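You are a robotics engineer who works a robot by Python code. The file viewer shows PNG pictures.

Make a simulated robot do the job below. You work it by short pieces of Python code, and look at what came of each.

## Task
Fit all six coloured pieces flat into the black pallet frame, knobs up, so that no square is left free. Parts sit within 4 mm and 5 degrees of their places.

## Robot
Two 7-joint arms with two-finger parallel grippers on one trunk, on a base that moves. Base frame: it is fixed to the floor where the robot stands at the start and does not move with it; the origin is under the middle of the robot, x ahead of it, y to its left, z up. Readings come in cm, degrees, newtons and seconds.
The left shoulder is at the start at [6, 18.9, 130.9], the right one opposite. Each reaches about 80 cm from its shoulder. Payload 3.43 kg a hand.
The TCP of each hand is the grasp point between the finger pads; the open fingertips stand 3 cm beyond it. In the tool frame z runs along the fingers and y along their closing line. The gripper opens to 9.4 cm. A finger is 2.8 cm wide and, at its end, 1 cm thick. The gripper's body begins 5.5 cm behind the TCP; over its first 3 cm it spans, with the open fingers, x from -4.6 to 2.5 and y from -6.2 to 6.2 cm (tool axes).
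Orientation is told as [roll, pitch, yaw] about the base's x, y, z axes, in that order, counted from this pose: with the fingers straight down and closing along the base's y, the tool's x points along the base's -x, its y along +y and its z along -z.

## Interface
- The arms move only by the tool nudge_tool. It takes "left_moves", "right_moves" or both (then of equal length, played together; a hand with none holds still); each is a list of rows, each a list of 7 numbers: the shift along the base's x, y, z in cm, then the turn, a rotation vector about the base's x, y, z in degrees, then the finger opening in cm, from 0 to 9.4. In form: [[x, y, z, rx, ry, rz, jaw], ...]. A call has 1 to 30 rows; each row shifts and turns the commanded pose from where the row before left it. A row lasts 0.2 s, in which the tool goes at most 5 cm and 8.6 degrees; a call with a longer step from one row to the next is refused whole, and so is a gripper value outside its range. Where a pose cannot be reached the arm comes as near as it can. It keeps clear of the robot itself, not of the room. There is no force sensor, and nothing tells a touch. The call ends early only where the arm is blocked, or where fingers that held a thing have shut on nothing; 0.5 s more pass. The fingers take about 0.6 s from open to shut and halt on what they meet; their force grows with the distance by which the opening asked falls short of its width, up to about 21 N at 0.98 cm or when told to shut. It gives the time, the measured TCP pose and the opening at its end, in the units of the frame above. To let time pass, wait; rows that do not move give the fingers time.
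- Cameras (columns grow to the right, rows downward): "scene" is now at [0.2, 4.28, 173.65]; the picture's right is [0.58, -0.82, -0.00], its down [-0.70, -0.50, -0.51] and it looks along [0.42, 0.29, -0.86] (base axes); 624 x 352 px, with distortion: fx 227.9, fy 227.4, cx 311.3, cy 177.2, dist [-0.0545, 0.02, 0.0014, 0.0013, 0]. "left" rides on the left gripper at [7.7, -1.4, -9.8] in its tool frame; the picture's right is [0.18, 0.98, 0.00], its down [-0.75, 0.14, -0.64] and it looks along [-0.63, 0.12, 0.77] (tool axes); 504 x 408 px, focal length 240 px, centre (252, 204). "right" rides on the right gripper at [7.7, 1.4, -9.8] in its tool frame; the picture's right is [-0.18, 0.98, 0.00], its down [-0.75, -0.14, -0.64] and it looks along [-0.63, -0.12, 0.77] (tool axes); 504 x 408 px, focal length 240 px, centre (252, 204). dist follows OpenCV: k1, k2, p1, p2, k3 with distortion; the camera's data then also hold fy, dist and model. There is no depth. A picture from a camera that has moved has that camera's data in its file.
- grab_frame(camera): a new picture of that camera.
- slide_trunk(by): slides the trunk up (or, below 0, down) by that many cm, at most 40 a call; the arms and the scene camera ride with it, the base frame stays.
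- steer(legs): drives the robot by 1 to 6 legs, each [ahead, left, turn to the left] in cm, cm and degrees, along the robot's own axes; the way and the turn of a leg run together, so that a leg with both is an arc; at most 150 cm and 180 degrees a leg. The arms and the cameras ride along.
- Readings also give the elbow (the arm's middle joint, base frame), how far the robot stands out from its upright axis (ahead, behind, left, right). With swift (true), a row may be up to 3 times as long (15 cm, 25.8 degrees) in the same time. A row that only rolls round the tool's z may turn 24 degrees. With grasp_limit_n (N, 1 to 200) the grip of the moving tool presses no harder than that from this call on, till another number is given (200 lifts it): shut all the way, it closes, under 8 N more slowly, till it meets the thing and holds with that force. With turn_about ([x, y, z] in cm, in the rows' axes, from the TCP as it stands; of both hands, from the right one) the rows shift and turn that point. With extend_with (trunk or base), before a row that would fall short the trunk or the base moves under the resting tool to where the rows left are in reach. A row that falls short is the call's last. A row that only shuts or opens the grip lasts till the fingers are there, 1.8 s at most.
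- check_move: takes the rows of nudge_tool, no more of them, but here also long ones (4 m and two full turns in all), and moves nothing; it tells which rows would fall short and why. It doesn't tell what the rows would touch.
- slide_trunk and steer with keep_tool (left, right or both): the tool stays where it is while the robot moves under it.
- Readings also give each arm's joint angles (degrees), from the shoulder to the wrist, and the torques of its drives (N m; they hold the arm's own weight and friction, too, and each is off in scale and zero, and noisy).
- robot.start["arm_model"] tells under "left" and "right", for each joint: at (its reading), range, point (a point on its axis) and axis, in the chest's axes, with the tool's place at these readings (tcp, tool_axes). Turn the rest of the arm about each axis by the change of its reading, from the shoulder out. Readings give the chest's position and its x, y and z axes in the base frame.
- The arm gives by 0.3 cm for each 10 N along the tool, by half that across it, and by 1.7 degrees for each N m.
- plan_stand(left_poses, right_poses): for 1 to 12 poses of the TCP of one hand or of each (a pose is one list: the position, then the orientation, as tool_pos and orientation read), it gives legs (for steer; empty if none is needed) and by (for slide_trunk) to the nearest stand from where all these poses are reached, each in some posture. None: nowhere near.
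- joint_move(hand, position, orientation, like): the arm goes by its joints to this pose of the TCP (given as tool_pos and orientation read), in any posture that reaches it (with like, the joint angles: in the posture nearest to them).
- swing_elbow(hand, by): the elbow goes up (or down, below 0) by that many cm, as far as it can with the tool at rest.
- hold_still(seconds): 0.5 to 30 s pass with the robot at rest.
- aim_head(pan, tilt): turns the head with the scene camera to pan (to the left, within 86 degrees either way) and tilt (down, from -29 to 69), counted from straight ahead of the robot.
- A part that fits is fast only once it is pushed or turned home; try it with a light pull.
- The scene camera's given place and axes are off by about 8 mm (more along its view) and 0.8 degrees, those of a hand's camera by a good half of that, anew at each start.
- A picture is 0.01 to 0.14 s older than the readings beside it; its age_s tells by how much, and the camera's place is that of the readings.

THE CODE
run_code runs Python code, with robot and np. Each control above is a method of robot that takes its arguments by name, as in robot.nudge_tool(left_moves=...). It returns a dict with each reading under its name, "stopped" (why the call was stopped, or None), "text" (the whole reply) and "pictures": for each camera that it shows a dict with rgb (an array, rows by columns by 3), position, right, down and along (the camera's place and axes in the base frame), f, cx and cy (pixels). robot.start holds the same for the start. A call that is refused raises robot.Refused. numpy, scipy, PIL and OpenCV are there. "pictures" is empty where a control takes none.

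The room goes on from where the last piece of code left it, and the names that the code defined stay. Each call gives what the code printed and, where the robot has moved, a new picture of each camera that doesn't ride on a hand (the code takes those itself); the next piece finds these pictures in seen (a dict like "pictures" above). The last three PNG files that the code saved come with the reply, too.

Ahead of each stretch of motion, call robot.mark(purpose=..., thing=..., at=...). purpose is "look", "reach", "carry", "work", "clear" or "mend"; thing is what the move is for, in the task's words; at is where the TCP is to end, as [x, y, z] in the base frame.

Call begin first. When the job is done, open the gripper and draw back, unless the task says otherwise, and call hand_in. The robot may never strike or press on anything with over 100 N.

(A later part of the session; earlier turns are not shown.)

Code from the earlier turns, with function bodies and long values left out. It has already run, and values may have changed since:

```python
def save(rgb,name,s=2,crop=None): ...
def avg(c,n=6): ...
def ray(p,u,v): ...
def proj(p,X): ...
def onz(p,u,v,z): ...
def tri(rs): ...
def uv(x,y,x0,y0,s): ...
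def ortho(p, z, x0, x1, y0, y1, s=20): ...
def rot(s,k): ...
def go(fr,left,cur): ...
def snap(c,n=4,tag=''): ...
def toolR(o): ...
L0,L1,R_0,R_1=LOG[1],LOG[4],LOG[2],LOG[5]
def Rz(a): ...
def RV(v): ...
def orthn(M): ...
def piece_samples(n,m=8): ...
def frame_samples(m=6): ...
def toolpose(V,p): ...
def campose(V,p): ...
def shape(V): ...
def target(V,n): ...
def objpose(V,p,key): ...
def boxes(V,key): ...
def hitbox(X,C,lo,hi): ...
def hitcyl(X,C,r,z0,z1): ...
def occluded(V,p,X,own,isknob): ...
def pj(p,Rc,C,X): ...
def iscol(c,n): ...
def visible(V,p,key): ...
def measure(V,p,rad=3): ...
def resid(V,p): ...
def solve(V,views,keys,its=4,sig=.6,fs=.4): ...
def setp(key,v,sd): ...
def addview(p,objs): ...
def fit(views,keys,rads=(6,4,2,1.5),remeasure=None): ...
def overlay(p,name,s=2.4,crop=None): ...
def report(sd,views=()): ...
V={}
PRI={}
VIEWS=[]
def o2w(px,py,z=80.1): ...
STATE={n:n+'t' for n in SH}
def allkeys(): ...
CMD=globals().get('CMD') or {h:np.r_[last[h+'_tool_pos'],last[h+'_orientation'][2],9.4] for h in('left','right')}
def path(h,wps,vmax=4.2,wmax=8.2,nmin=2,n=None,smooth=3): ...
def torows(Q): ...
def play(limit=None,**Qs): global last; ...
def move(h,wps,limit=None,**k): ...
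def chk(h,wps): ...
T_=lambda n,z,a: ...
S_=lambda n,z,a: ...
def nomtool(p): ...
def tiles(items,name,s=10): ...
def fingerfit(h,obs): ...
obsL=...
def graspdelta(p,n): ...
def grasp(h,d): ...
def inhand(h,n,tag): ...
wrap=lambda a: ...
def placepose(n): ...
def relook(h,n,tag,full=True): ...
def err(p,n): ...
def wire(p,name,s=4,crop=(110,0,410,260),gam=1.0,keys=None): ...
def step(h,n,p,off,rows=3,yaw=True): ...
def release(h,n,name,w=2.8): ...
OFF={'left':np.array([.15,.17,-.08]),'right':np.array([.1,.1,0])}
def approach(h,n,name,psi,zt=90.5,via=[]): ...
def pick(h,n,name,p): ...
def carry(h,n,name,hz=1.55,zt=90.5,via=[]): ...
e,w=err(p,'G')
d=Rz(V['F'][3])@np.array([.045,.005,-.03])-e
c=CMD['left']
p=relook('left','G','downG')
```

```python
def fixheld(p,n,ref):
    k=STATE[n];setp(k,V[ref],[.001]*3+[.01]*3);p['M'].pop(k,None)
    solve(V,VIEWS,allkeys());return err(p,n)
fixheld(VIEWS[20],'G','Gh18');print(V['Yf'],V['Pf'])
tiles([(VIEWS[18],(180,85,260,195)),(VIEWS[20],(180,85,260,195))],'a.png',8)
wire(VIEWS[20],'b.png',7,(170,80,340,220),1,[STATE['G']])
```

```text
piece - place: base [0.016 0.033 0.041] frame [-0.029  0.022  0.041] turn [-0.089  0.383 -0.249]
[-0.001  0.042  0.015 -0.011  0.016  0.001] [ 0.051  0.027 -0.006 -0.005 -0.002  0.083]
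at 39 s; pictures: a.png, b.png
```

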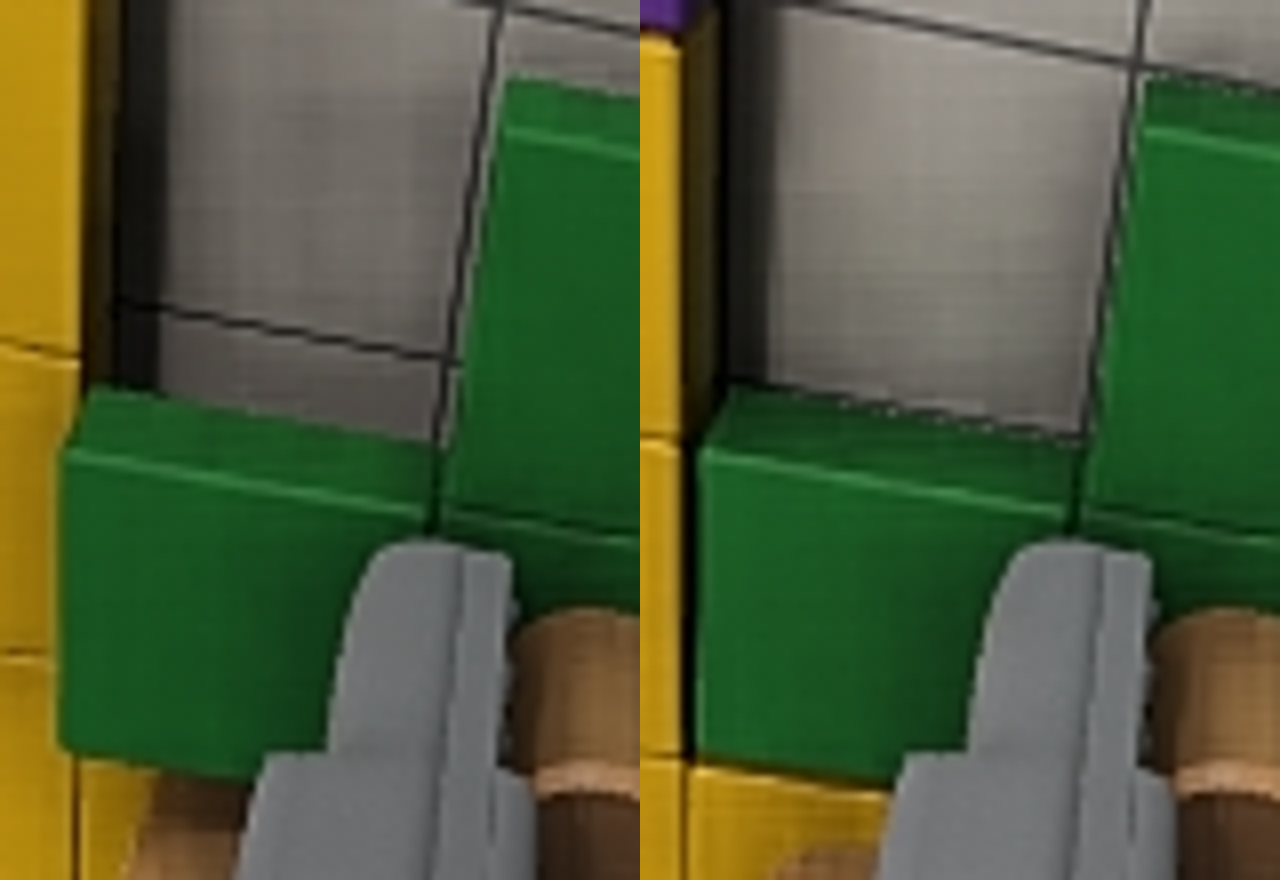

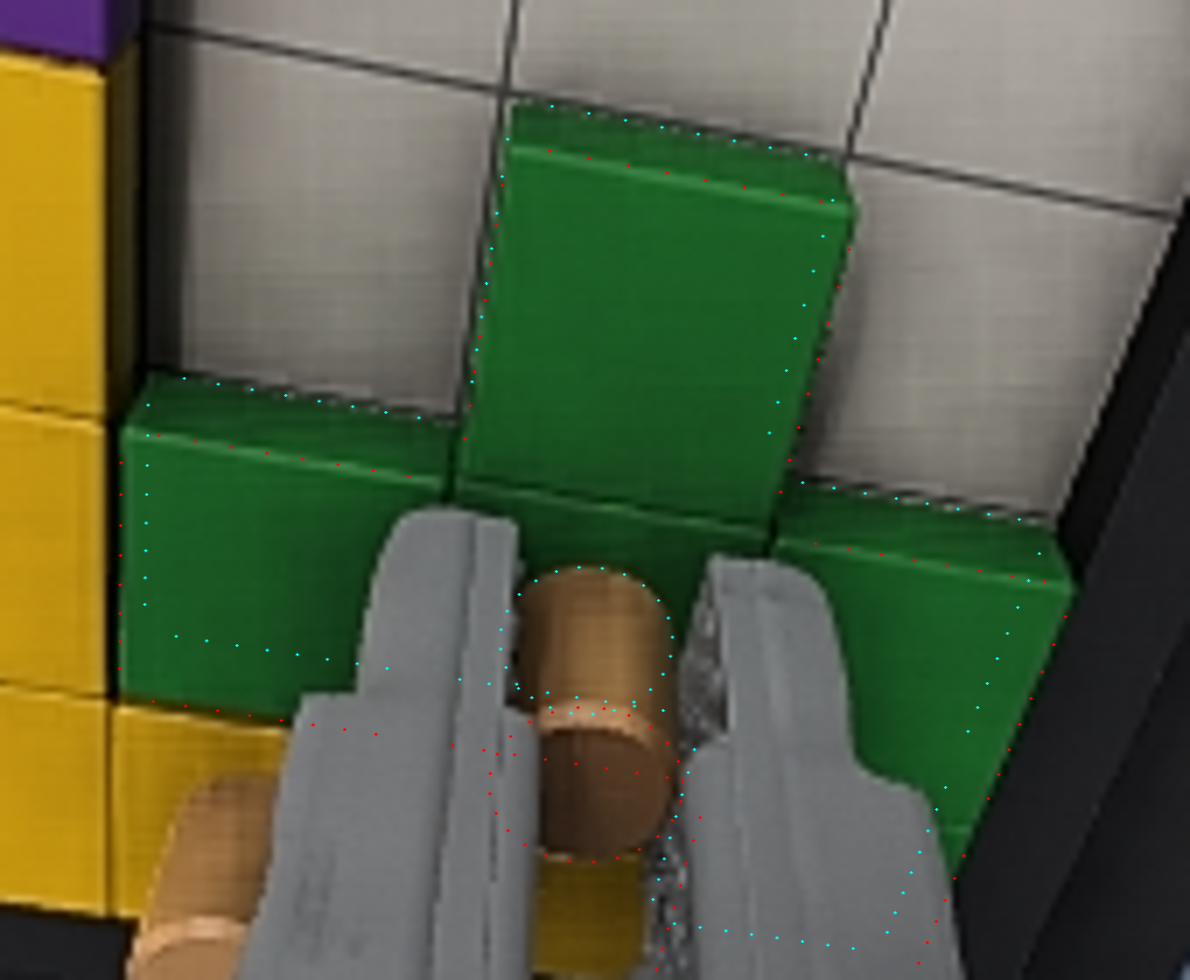

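```python
d=Rz(V['F'][3])@np.array([.1,-.01,-.07]);c=CMD['left']
robot.mark(purpose='work',thing='green piece',at=list(c[:3]+d))
move('left',[np.r_[c[:3]+d,c[3]+.1,0]],n=1)
p=release('left','G','green piece');overlay(p,'a.png',3.4,(70,0,430,280))
```

```text
left rows 1 cmd [ 43.753  28.574  85.202 -79.916   0.   ] read [43.68, 28.56, 85.49] [-0.3, 0.3, -79.9] 1.48 
  q [-22.9, 74.3, 11.0, 99.1, 0.5, -4.2, -57.3] tq [0.63, -19.32, -7.68, -0.61, -0.25, -0.15, 0.07] chest [7.68, 22.59, 131.04]
left rows 1 cmd [ 43.753  28.574  85.202 -79.916   2.8  ] read [43.7, 28.51, 85.36] [-0.4, 0.4, -79.8] 2.75 
  q [-23.0, 74.2, 11.0, 99.2, 0.6, -4.1, -57.2] tq [1.12, -19.02, -7.31, 0.19, -0.24, -0.11, 0.07] chest [7.69, 22.57, 131.03]
Gf [ 0.055  0.006 -0.004  0.    -0.003 -0.117] +- [0.01  0.011 0.01  0.05  0.05  0.19 ]
v21 [-0.033  0.025  0.076  0.02  -0.013  0.064] +- [0.01  0.008 0.01  0.074 0.08  0.044]
21 left relG {'F': 55, 'Gf': 75, 'Pf': 48, 'Yf': 38} mad 0.29
at 40 s; pictures: scene, a.png
```

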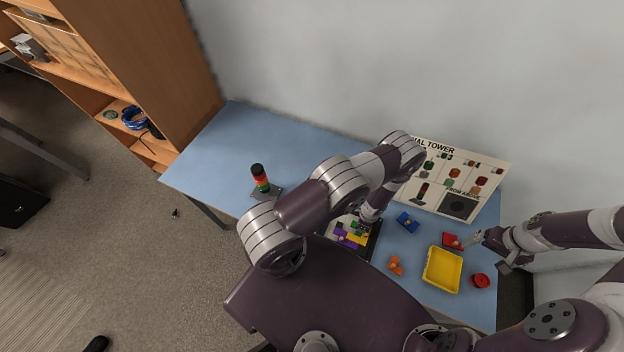

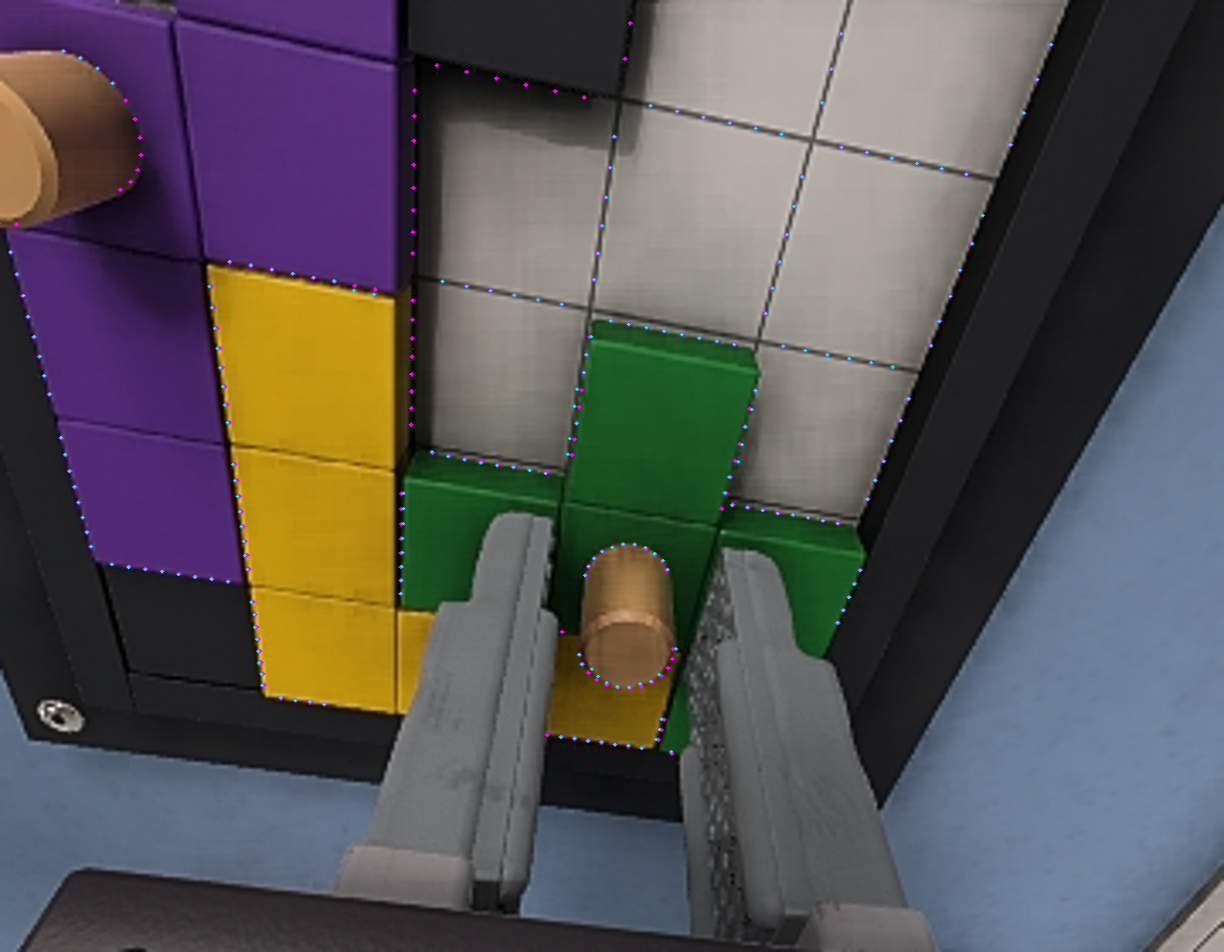

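```python
c=CMD['left'].copy()
robot.mark(purpose='clear',thing='green piece',at=[47,62,108])
move('left',[[c[0],c[1],93,c[3],c[4]],[47,62,108,-100,9.4]])
p=snap('left',4,'park');addview(p,['F']+list(STATE.values()));fit([p],['v%d'%p['id']],(4,2,1.5));overlay(p,'a.png')
OFF['right']=np.array([.1,.1,-.05])
h='right';g=np.r_[V['Bt'][:2],84.5]+OFF[h]
robot.mark(purpose='reach',thing='blue piece',at=list(g))
move(h,[[g[0],g[1],89.5,V['Bt'][2]+90,4.0]])
p=snap(h,4,'overB');addview(p,['F']+list(STATE.values()));RB=p
sd=fit(VIEWS,allkeys(),(7,5,3,2,1.5),remeasure=[p]);report({k:sd[k] for k in(h,'Bt','v%d'%p['id'])},[p]);print(graspdelta(p,'B'))
overlay(p,'b.png')
tiles([(R_1,(150,160,195,220)),(R_1,(320,130,365,190)),(RB,(190,155,235,215)),(RB,(270,140,315,200))],'c.png',8)
```

```text
left rows 13 cmd [  47.    62.   108.  -100.     9.4] read [46.87, 61.9, 108.35] [0.1, 0.2, -99.9] 9.17 
  q [31.7, 43.9, -1.9, 112.9, 0.0, 24.7, -131.4] tq [0.69, -17.65, -9.79, -3.33, -0.16, -0.14, 0.09] chest [7.63, 22.52, 131.0]
right rows 9 cmd [ 56.078  13.612  89.5   -12.724   4.   ] read [56.01, 13.57, 89.67] [-0.1, 0.3, -12.9] 3.94 
  q [-13.1, 64.9, 26.5, 66.4, 0.1, 22.4, 25.7] tq [-1.33, -14.35, -5.19, -2.77, 0.29, 0.2, -0.01] chest [7.68, 22.76, 131.07]
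right [ 0.33  -0.     0.043  0.193  0.225 -0.338] +- [0.101 0.092 0.088 0.16  0.128 0.127]
Bt [  55.979   13.505 -102.753] +- [0.05  0.046 0.191]
v23 [ 0.016  0.032 -0.047  0.011  0.009  0.031] +- [0.066 0.063 0.065 0.088 0.095 0.076]
23 right overB {'Bt': 82, 'Rt': 85} mad 0.20
[-0.076 -0.03  -4.963]
at 46 s; pictures: scene, a.png, b.png, c.png
```

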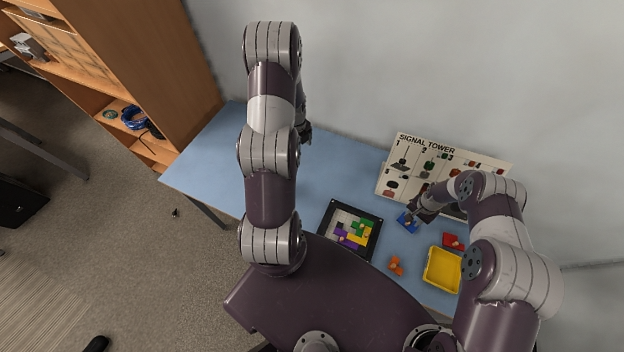

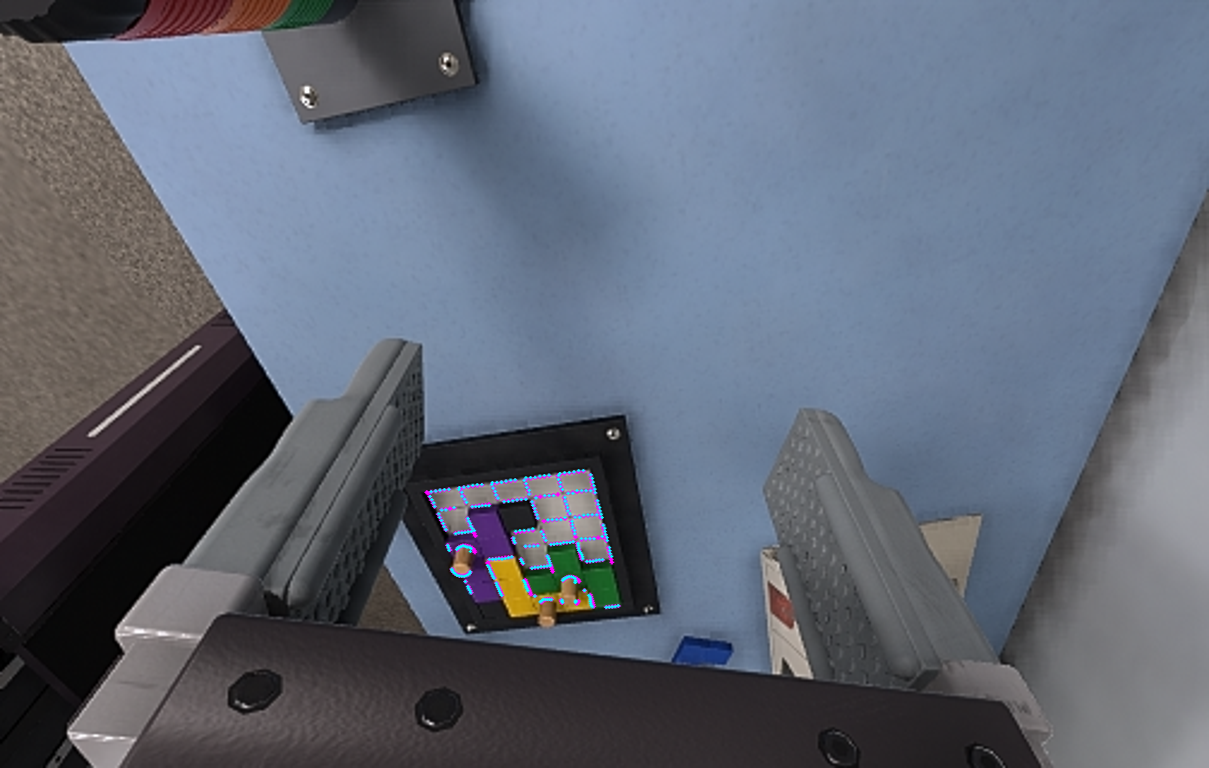

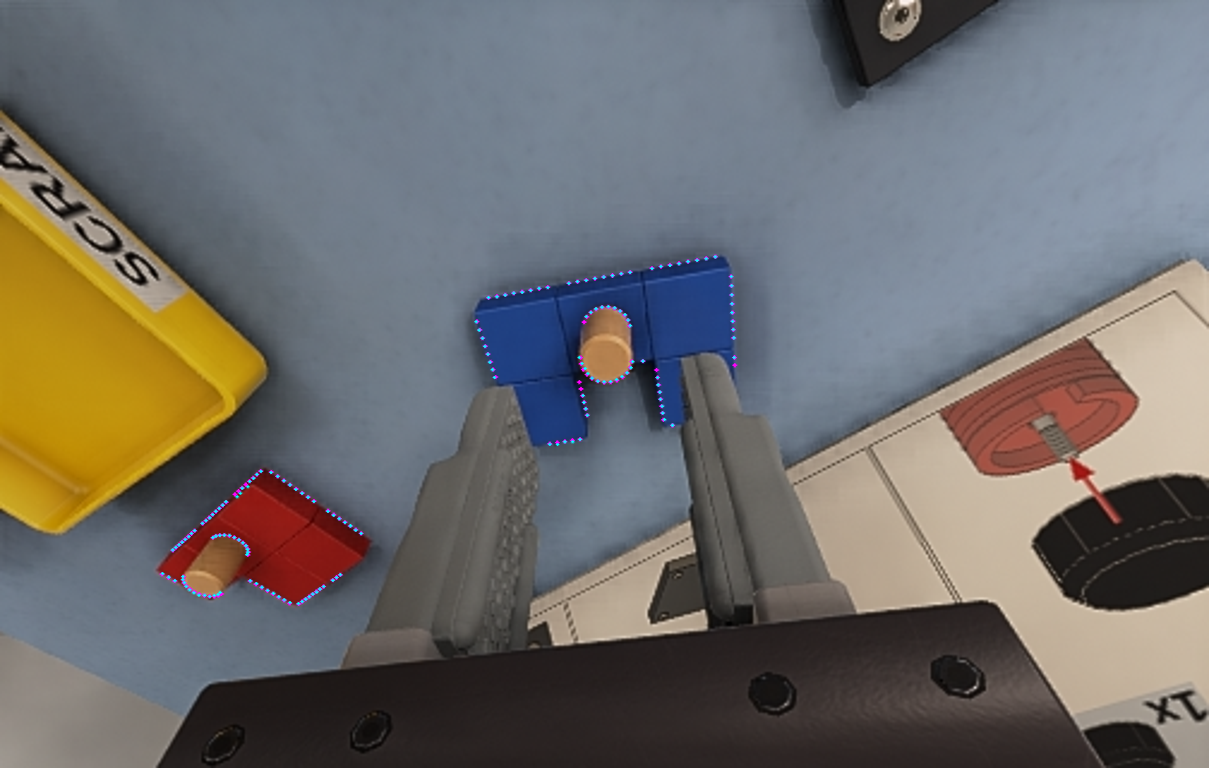

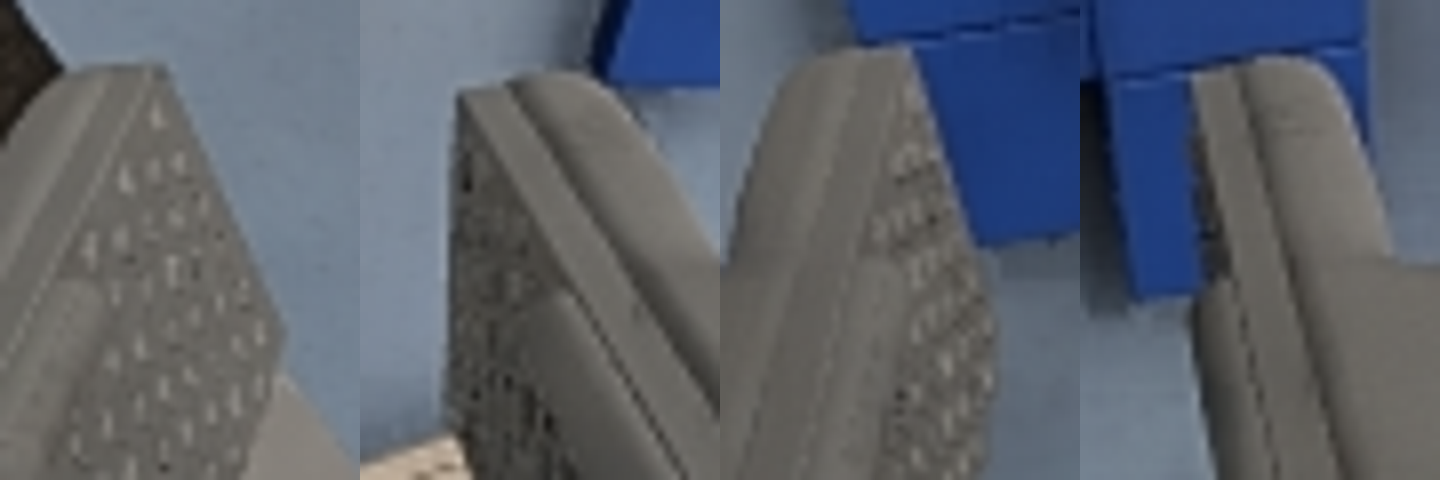

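```python
obsR=[(9.4,-1,1,uv(162,62,150,160,8)),(9.4,-1,0,uv(287,338,150,160,8)),(9.4,1,1,uv(457-360,90,320,130,8)),
(3.96,-1,1,uv(913-720,47,190,155,8)),(3.96,-1,0,uv(999-720,328,190,155,8)),(3.96,1,1,uv(1186-1080,72,270,140,8))]
qr=fingerfit('right',obsR);ql=fingerfit('left',obsL)
```

```text
[ 1.51  -1.193 -0.055  2.753  0.067] [-0.091 -0.13   0.01  -0.367  0.019  0.188 -0.285 -0.315  0.311  0.249
  0.065  0.331]
[ 1.404 -1.359  0.024  2.889  0.07 ] [ 0.042  0.59   0.175 -0.096  0.015 -0.059 -0.168  0.126  0.016 -0.641
 -0.08   0.036]
at 46 s; pictures: none, as the robot has not moved
```

```python
PRI['right']=(np.array([.19,.06,.18,0,0,0]),np.array([.05,.05,.05,.4,.4,.4]))
solve(V,VIEWS,allkeys());print(V['right'],graspdelta(RB,'B'))
def carry(h,n,name,hz=1.5,zt=90.5,via=[]):
    e=placepose(n);e[:3]+=OFF[h];c=CMD[h].copy();robot.mark(purpose='carry',thing=name,at=list(e[:3]))
    da=e[3]-c[3];up=lambda z:np.array([e[0],e[1],e[2]+hz+z,e[3],0])
    Q=path(h,[[c[0],c[1],zt,c[3]+.02*da,0]]+via+[[e[0],e[1],zt,e[3]-.01*da,0],up(.9)])
    play(**{h:np.vstack([Q,up(.4),up(.12),up(0)])})
p=pick('right','B','blue piece',RB);overlay(p,'a.png',3,(110,0,410,260))
carry('right','B','blue piece',zt=91)
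p=relook('right','B','hoverB');err(p,'B');overlay(p,'b.png',3.4,(70,0,430,280))
```

```text
[ 0.228  0.049  0.145  0.205  0.225 -0.375] [ 0.014 -0.005 -5.035]
right rows 7 cmd [ 56.092  13.607  84.465 -12.724   0.   ] read [55.87, 13.68, 84.5] [-0.2, 0.3, -12.9] 1.47 
  q [-13.1, 75.2, 24.7, 58.5, 0.2, 21.9, 25.6] tq [-1.19, -14.6, -5.06, -2.59, 0.26, 0.12, 0.0] chest [7.69, 22.76, 131.07]
expected [ 0.127 -0.011 -4.436] [  0.127   0.     -4.436   0.      0.    -89.809]
Bh24 [  0.101  -0.022  -4.429  -0.25   -0.724 -89.994] +- [0.018 0.009 0.031 0.64  0.639 0.319]
v24 [ 0.009 -0.028  0.012  0.006 -0.004 -0.014] +- [0.038 0.06  0.048 0.092 0.098 0.087]
24 right gripB {'Bh24': 52, 'Rt': 49} mad 0.13
right rows 15 cmd [ 42.738  34.39   86.704 -79.391   0.   ] read [42.65, 34.15, 86.67] [-0.1, 0.2, -79.5] 1.47 
  q [-46.3, 67.8, 28.5, 65.2, 0.6, 18.4, 125.0] tq [-1.33, -14.62, -4.91, -2.41, 0.22, 0.08, 0.06] chest [7.71, 22.86, 131.14]
right [ 0.22   0.029  0.143  0.296  0.234 -0.377] +- [0.038 0.038 0.034 0.1   0.089 0.086]
s [ 2.8    0.06   1.135  2.146  0.781  0.021  0.961 -0.005  0.985  3.4
  0.     0.781] +- [0.003 0.003 0.01  0.012 0.004 0.005 0.014 0.007 0.019 0.5   0.15  0.024]
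F [ 40.139  32.292  80.818 -79.42 ] +- [0.022 0.022 0.029 0.066]
Yf [-0.003  0.027  0.023 -0.016  0.031  0.034] +- [0.008 0.008 0.008 0.048 0.048 0.071]
Pf [ 0.059  0.025 -0.003 -0.003  0.005  0.044] +- [0.007 0.008 0.008 0.048 0.044 0.079]
Gf [ 0.053  0.005 -0.003 -0.001 -0.004 -0.206] +- [0.01  0.01  0.009 0.05  0.05  0.183]
v25 [-0.054  0.037  0.001  0.067 -0.016  0.038] +- [0.039 0.041 0.037 0.09  0.091 0.083]
Bh25 [  0.075  -0.034  -4.412  -0.052  -0.645 -89.989] +- [0.039 0.036 0.035 0.539 0.526 0.306]
25 right hoverB {'F': 75, 'Gf': 7, 'Pf': 56, 'Yf': 9, 'Bh25': 51} mad 0.20
camtool [ 42.764  34.139  86.745  -0.086   0.127 -79.577]
piece - place: base [-0.009 -0.065  1.48 ] frame [ 0.062 -0.021  1.48 ] turn [-0.433  0.039 -0.069]
at 52 s; pictures: scene, a.png, b.png
```

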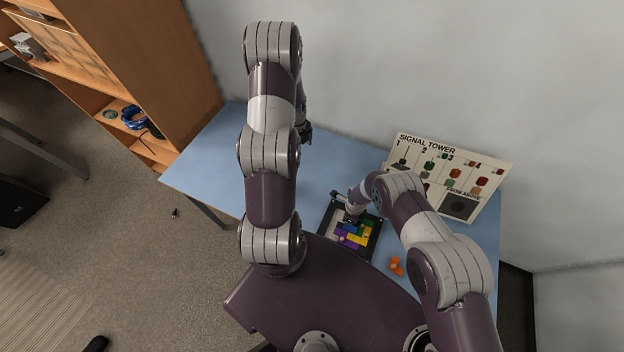

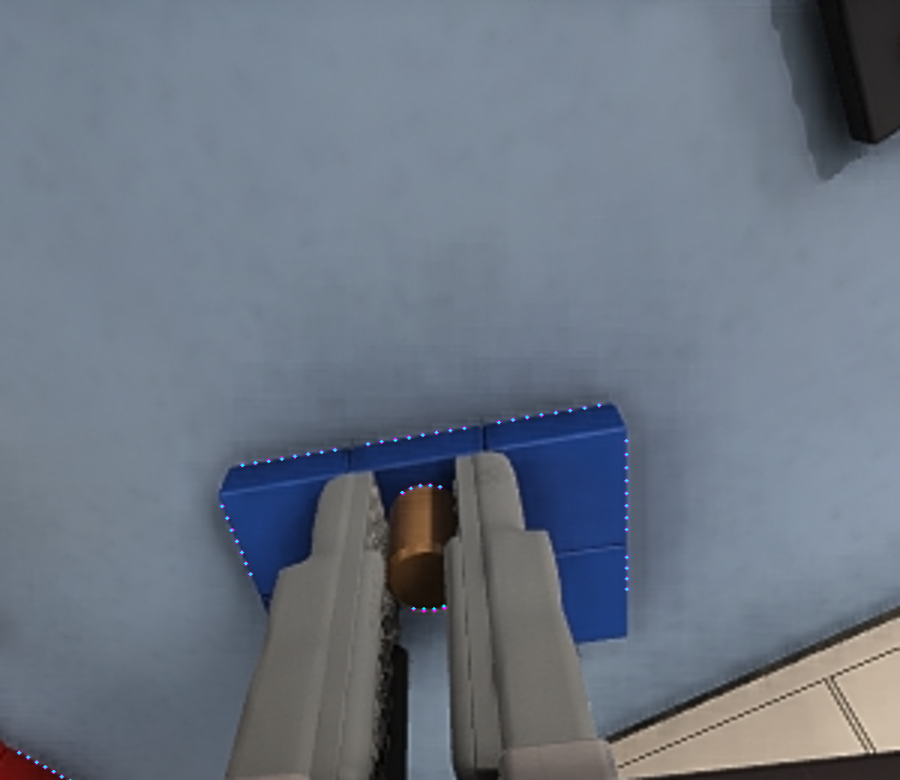

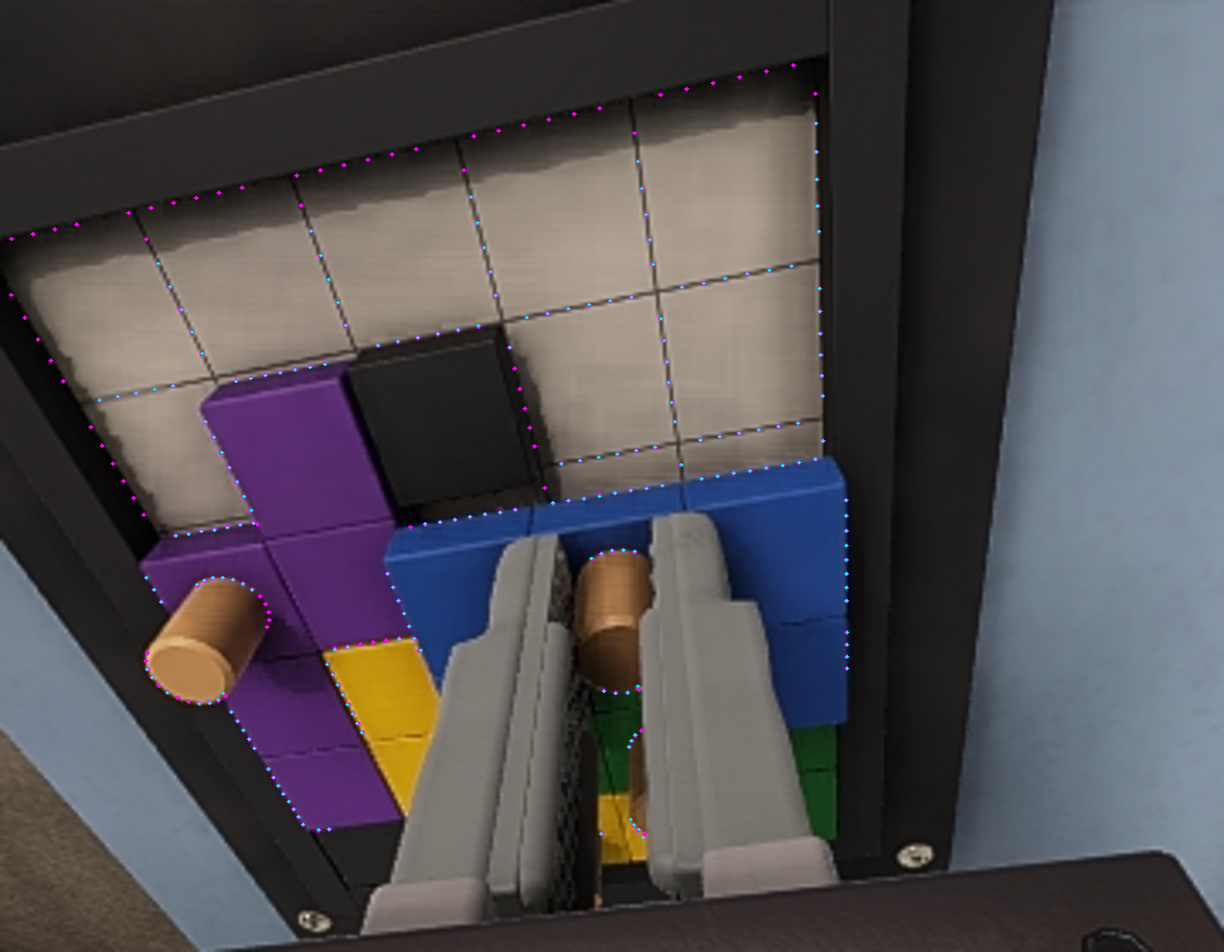

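```python
refB=STATE['B']
step('right','B',p,[.06,-.005,.6],yaw=False)
p=relook('right','B','lowB');err(p,'B');overlay(p,'b.png',3.4,(70,0,430,280))
```

```text
piece - place: base [-0.009 -0.065  1.48 ] frame [ 0.062 -0.021  1.48 ] turn [-0.433  0.039 -0.069]
step [ 0.015  0.005 -0.88 ] 0.06912929739885953
right rows 3 cmd [ 42.753  34.395  85.825 -79.391   0.   ] read [42.64, 34.23, 86.0] [-0.1, 0.2, -79.5] 1.47 
  q [-46.3, 69.6, 28.0, 63.7, 0.5, 18.5, 125.1] tq [-1.44, -14.55, -4.67, -2.49, 0.22, 0.07, 0.02] chest [7.71, 22.86, 131.14]
right [ 0.217  0.027  0.138  0.352  0.229 -0.341] +- [0.035 0.035 0.031 0.09  0.083 0.076]
s [ 2.8    0.06   1.137  2.145  0.782  0.021  0.961 -0.008  0.985  3.4
  0.     0.781] +- [0.003 0.003 0.01  0.012 0.004 0.004 0.014 0.007 0.019 0.5   0.15  0.024]
F [ 40.138  32.291  80.816 -79.427] +- [0.021 0.021 0.028 0.064]
Yf [-0.004  0.026  0.024 -0.017  0.034  0.052] +- [0.008 0.008 0.008 0.048 0.048 0.071]
Pf [ 0.062  0.027 -0.002 -0.001  0.007 -0.002] +- [0.007 0.008 0.008 0.048 0.044 0.073]
Gf [ 0.053  0.005 -0.003 -0.001 -0.004 -0.199] +- [0.01  0.01  0.009 0.05  0.05  0.182]
v26 [-0.006  0.035 -0.024  0.059 -0.044 -0.019] +- [0.034 0.036 0.034 0.087 0.091 0.073]
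Bh26 [  0.068  -0.034  -4.413  -0.078  -0.759 -89.971] +- [0.037 0.032 0.033 0.568 0.535 0.34 ]
26 right lowB {'F': 73, 'Gf': 3, 'Pf': 55, 'Yf': 8, 'Bh26': 44} mad 0.17
camtool [ 42.732  34.184  85.789  -0.125   0.105 -79.404]
piece - place: base [0.018 0.003 0.64 ] frame [0.    0.018 0.64 ] turn [-0.573  0.032 -0.014]
at 53 s; pictures: scene, b.png
```

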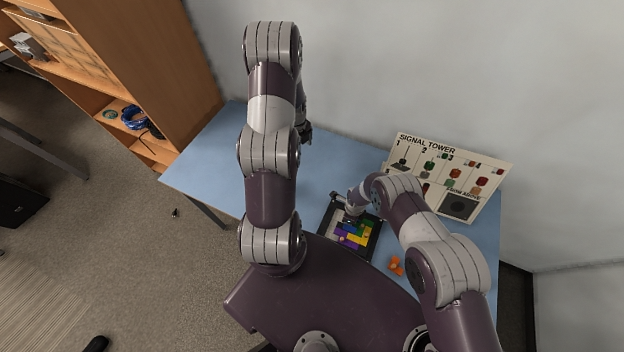

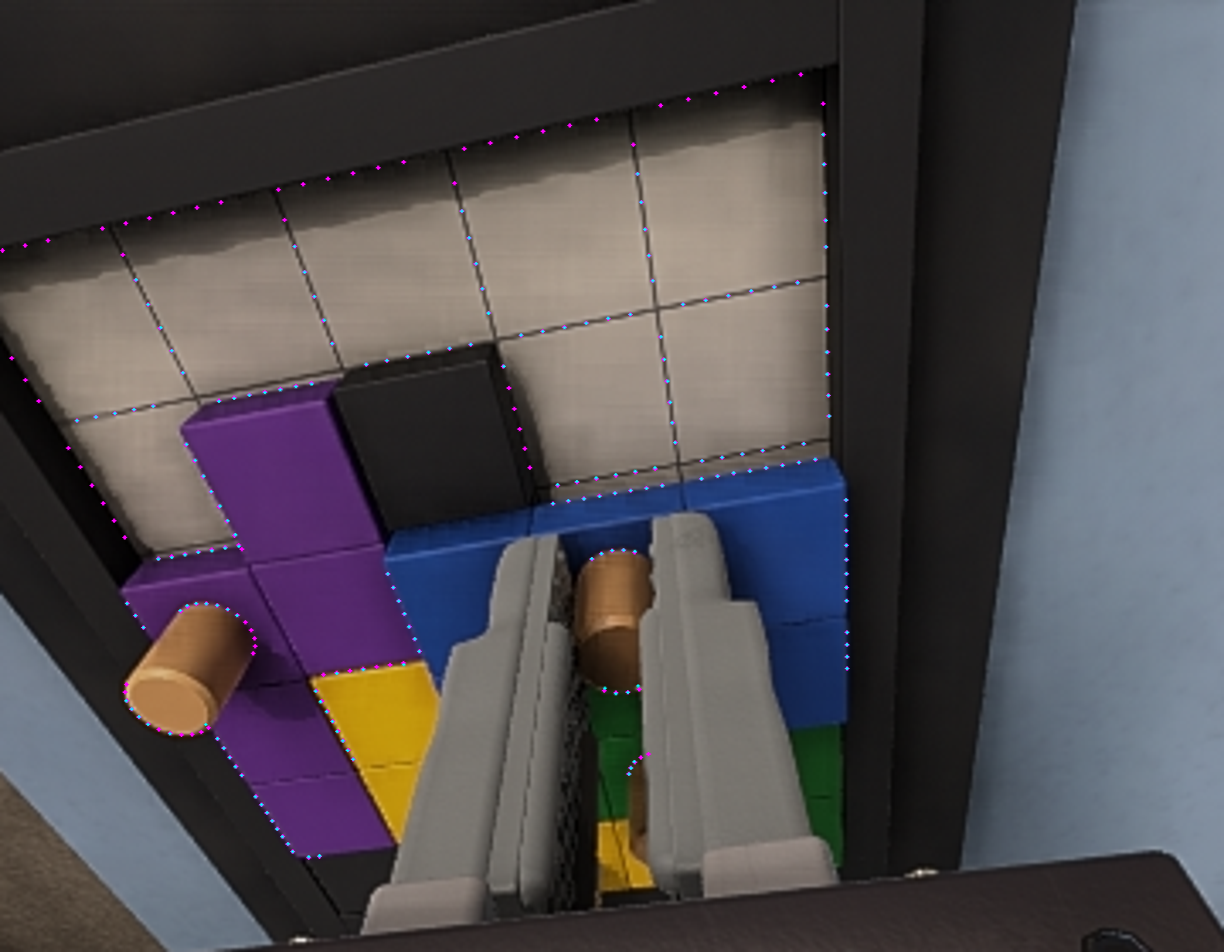

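```python
step('right','B',p,[.09,.01,-.06],rows=2,yaw=False)
p=relook('right','B','downB');err(p,'B');overlay(p,'b.png',3.4,(70,0,430,280));fixheld(p,'B',refB)
```

```text
piece - place: base [0.018 0.003 0.64 ] frame [0.    0.018 0.64 ] turn [-0.573  0.032 -0.014]
step [ 0.008 -0.09  -0.7  ] 0.014123789320931673
right rows 2 cmd [ 42.761  34.305  85.125 -79.391   0.   ] read [42.69, 34.27, 85.3] [-0.1, 0.2, -79.5] 1.47 
  q [-46.3, 70.9, 27.9, 62.8, 0.6, 18.3, 124.9] tq [-1.33, -13.65, -4.37, -2.3, 0.33, 0.09, -0.01] chest [7.69, 22.84, 131.15]
right [ 0.214  0.022  0.133  0.368  0.229 -0.34 ] +- [0.033 0.032 0.028 0.082 0.079 0.071]
s [ 2.8    0.061  1.138  2.145  0.783  0.021  0.96  -0.009  0.985  3.4
  0.     0.781] +- [0.003 0.003 0.01  0.011 0.004 0.004 0.014 0.006 0.019 0.5   0.15  0.024]
F [ 40.139  32.292  80.817 -79.433] +- [0.021 0.021 0.027 0.062]
Yf [-0.004  0.025  0.025 -0.018  0.037  0.068] +- [0.008 0.008 0.008 0.048 0.047 0.07 ]
Pf [ 0.063  0.028 -0.002  0.001  0.012 -0.025] +- [0.007 0.007 0.008 0.047 0.044 0.069]
Gf [ 0.053  0.005 -0.003 -0.001 -0.004 -0.2  ] +- [0.01  0.01  0.009 0.05  0.05  0.181]
v27 [-0.034 -0.018 -0.014  0.031 -0.01   0.01 ] +- [0.031 0.032 0.031 0.086 0.091 0.067]
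Bh27 [  0.081  -0.035  -4.428   0.067  -0.71  -90.013] +- [0.034 0.03  0.032 0.556 0.524 0.349]
27 right downB {'F': 62, 'Gf': 3, 'Pf': 59, 'Yf': 8, 'Bh27': 43} mad 0.15
camtool [ 42.707  34.109  85.215   0.004   0.11  -79.453]
piece - place: base [ 0.006 -0.082 -0.003] frame [ 0.082 -0.01  -0.003] turn [-0.511 -0.13  -0.046]
piece - place: base [ 0.    -0.063  0.018] frame [ 0.062 -0.011  0.018] turn [-0.452  0.002 -0.065]
at 53 s; pictures: scene, b.png
```

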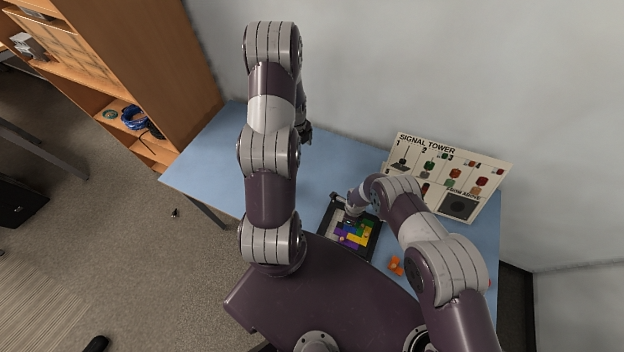

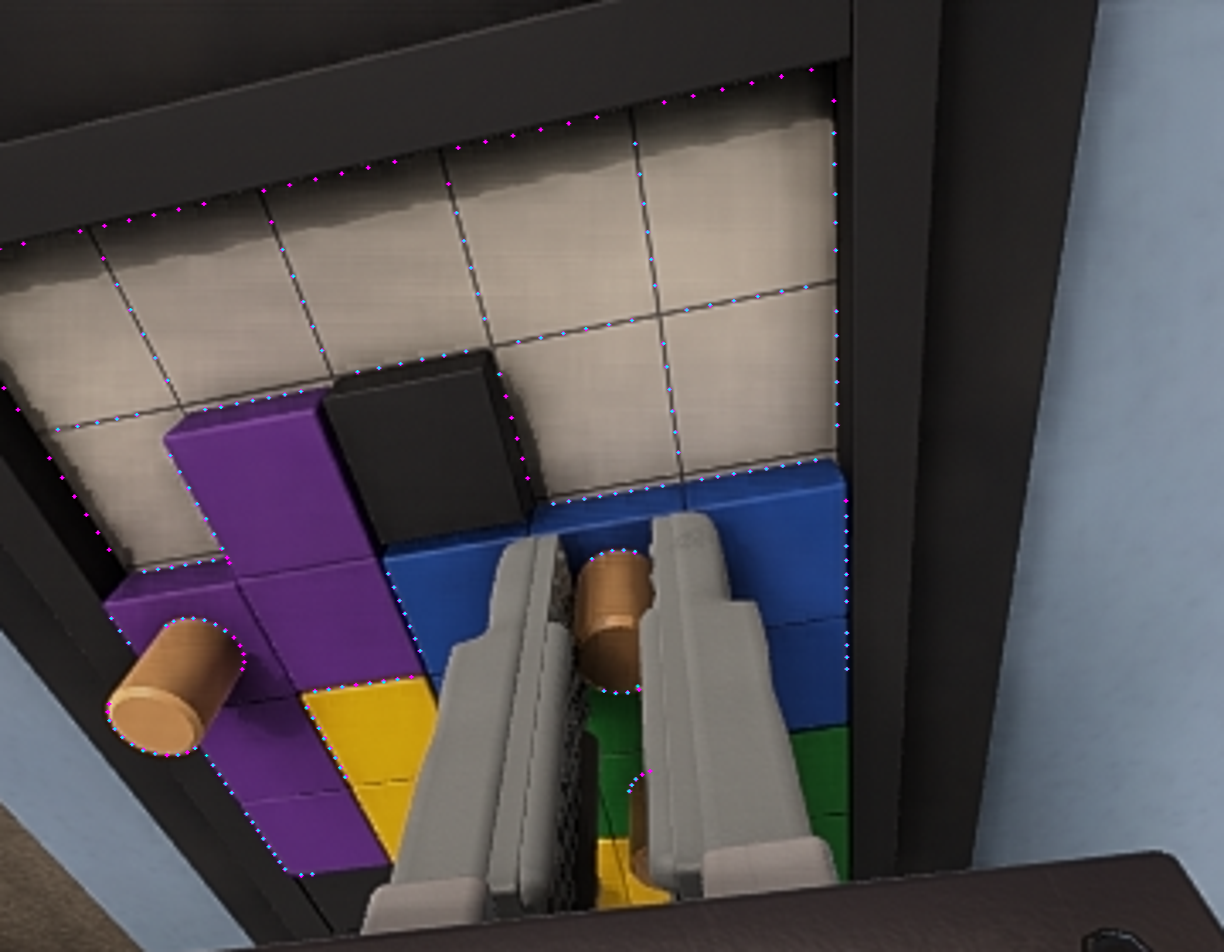

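```python
rim=tri([ray(R_1,*uv(609,226,0,0,2)),ray(R_0,*uv(922,269,0,0,2)),ray(RB,*uv(262,372,0,0,2.4))]);print('tray rim',rim)
assert rim[0][2]<86
p=release('right','B','blue piece');overlay(p,'a.png',3,(70,0,430,280))
OFF['right']=np.array([.1,.05,-.05])
p=approach('right','R','red piece',V['Rt'][2]+90,via=[[58,-2.5,92,10,3.9]]);overlay(p,'b.png');print(graspdelta(p,'R'))
```

```text
tray rim (array([53.334,  1.685, 81.998]), [np.float64(0.4302582696404837), np.float64(0.44307432616829706), np.float64(0.6063117255228117)])
right rows 1 cmd [ 42.761  34.305  85.125 -79.391   2.8  ] read [42.75, 34.1, 85.3] [-0.2, 0.1, -79.5] 2.76 
  q [-46.1, 71.1, 27.8, 62.6, 0.7, 18.5, 124.8] tq [-1.43, -14.37, -4.86, -2.5, 0.16, 0.07, 0.06] chest [7.71, 22.86, 131.14]
Bf [ 0.072 -0.017 -0.002  0.001 -0.004 -0.189] +- [0.013 0.01  0.01  0.05  0.05  0.315]
v28 [-0.022  0.024 -0.064  0.054 -0.034 -0.004] +- [0.008 0.01  0.013 0.08  0.08  0.05 ]
28 right relB {'F': 61, 'Gf': 15, 'Pf': 50, 'Yf': 4, 'Bf': 52} mad 0.16
right rows 15 cmd [58.953 -5.89  89.    15.517  4.   ] read [58.94, -6.04, 89.0] [0.2, 0.4, 15.4] 3.95 
  q [12.0, 72.0, 19.8, 60.5, 0.0, 28.0, -27.6] tq [-1.27, -15.0, -5.4, -3.25, 0.18, 0.1, 0.06] chest [7.66, 22.53, 131.0]
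right [ 0.216  0.014  0.14   0.382  0.246 -0.333] +- [0.032 0.031 0.029 0.075 0.073 0.065]
Rt [ 58.847  -5.923 -74.517] +- [0.047 0.045 0.15 ]
v29 [-0.011 -0.044  0.018  0.    -0.009  0.01 ] +- [0.044 0.042 0.041 0.096 0.096 0.093]
29 right overR {'Rt': 87} mad 0.15
[-0.054  0.154 -4.409]
at 57 s; pictures: scene, a.png, b.png
```

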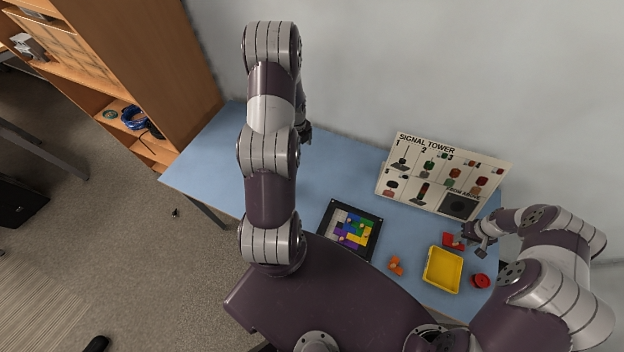

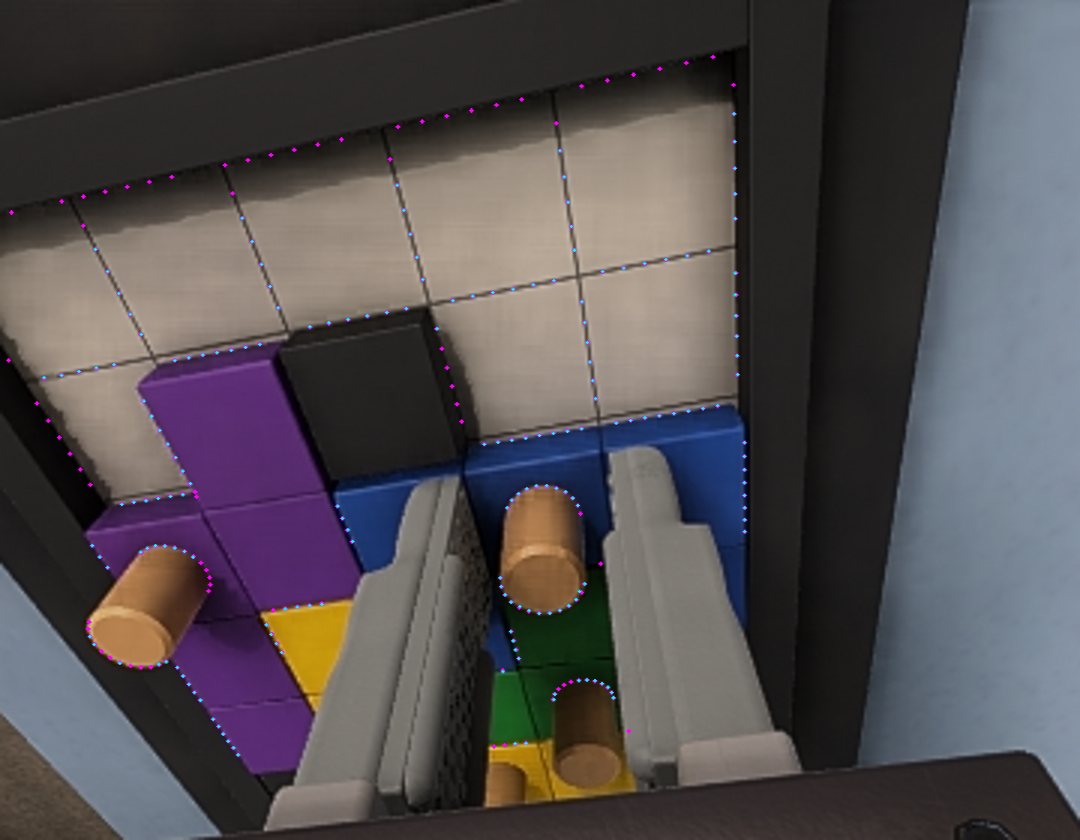

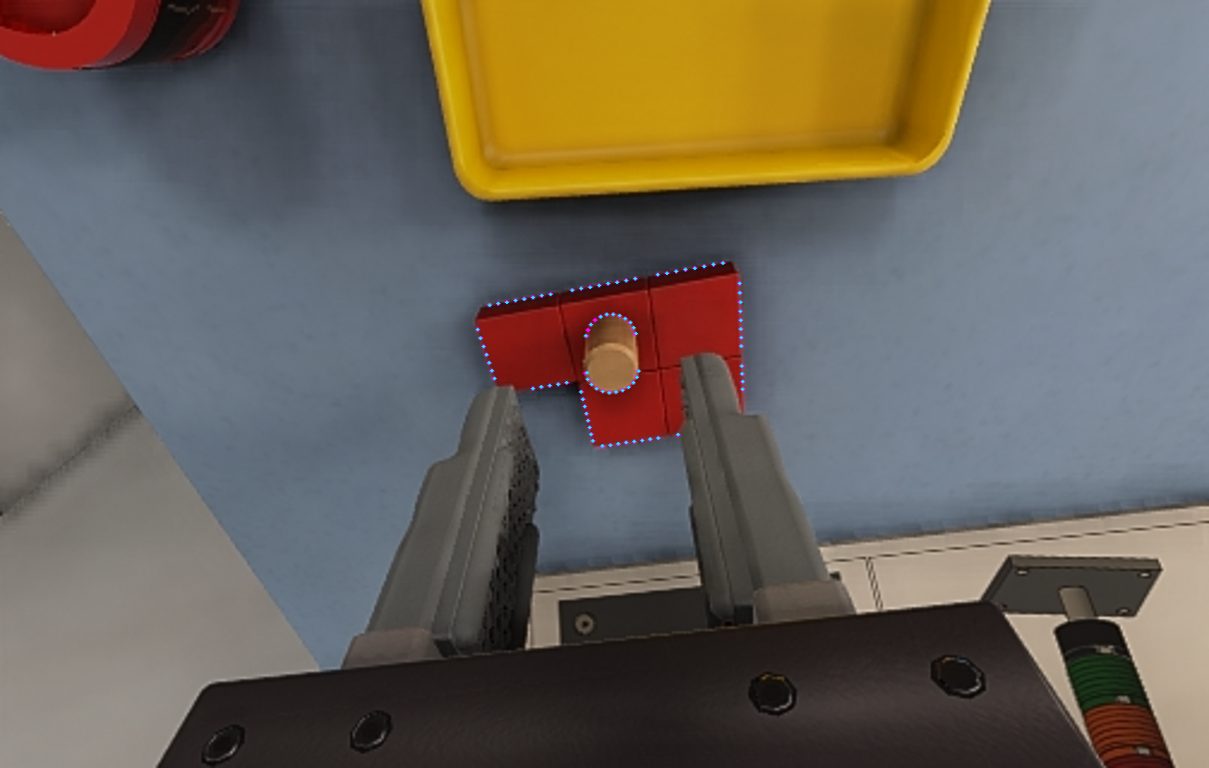

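```python
p=pick('right','R','red piece',p);overlay(p,'a.png',3,(110,0,410,260));refR=STATE['R']
OFF['right']=np.array([.09,.12,-.05])
carry('right','R','red piece',zt=92,hz=1.45)
p=relook('right','R','hoverR');err(p,'R');overlay(p,'b.png',3.4,(70,0,430,280))
```

```text
right rows 6 cmd [58.899 -5.736 84.591 15.517  0.   ] read [58.85, -5.97, 84.68] [-0.2, 0.1, 15.4] 1.48 
  q [12.0, 80.2, 18.4, 54.1, -0.3, 27.0, -27.3] tq [-1.41, -14.8, -5.24, -3.04, 0.32, 0.2, -0.02] chest [7.66, 22.53, 131.0]
expected [ 0.044  0.135 -4.663] [  0.044   0.     -4.663   0.      0.    -89.836]
Rh30 [  0.123  -0.053  -4.708  -0.305   0.084 -89.601] +- [0.018 0.009 0.029 0.629 0.453 0.312]
v30 [ 0.  0.  0. -0. -0. -0.] +- [0.08 0.08 0.08 0.1  0.1  0.1 ]
30 right gripR {'Rh30': 56} mad 0.13
right rows 19 cmd [ 41.729  39.938  86.925 -79.831   0.   ] read [41.63, 39.76, 87.11] [-0.2, 0.2, -79.8] 1.48 
  q [-52.0, 73.6, 21.7, 58.9, 0.4, 25.7, 131.2] tq [-1.42, -15.03, -5.39, -3.0, 0.28, 0.04, 0.04] chest [7.5, 22.87, 131.07]
right [ 0.209  0.018  0.146  0.39   0.246 -0.347] +- [0.03  0.03  0.027 0.074 0.071 0.064]
s [ 2.8    0.061  1.138  2.143  0.784  0.021  0.957 -0.009  0.985  3.4
  0.     0.781] +- [0.003 0.003 0.009 0.011 0.003 0.004 0.014 0.005 0.019 0.5   0.15  0.023]
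F [ 40.138  32.294  80.813 -79.431] +- [0.02  0.02  0.026 0.059]
Yf [-0.003  0.025  0.026 -0.018  0.038  0.085] +- [0.008 0.007 0.008 0.048 0.047 0.07 ]
Pf [ 0.066  0.028 -0.     0.003  0.016 -0.031] +- [0.006 0.007 0.008 0.047 0.043 0.064]
Gf [ 0.054  0.006 -0.002 -0.001 -0.004 -0.13 ] +- [0.01  0.009 0.009 0.05  0.05  0.176]
Bf [ 0.074 -0.018 -0.001  0.002 -0.003 -0.16 ] +- [0.013 0.011 0.01  0.05  0.05  0.317]
v31 [ 0.051 -0.033 -0.003  0.016  0.016  0.036] +- [0.035 0.04  0.047 0.097 0.095 0.091]
Rh31 [  0.098  -0.039  -4.68   -0.32    0.096 -89.48 ] +- [0.032 0.03  0.034 0.57  0.422 0.317]
31 right hoverR {'F': 19, 'Gf': 3, 'Pf': 30, 'Bf': 3, 'Rh31': 47} mad 0.21
camtool [ 41.582  39.719  86.953  -0.113   0.074 -79.719]
piece - place: base [ 0.014 -0.076  1.535] frame [ 0.077 -0.001  1.535] turn [0.162 0.527 0.227]
at 63 s; pictures: scene, a.png, b.png
```

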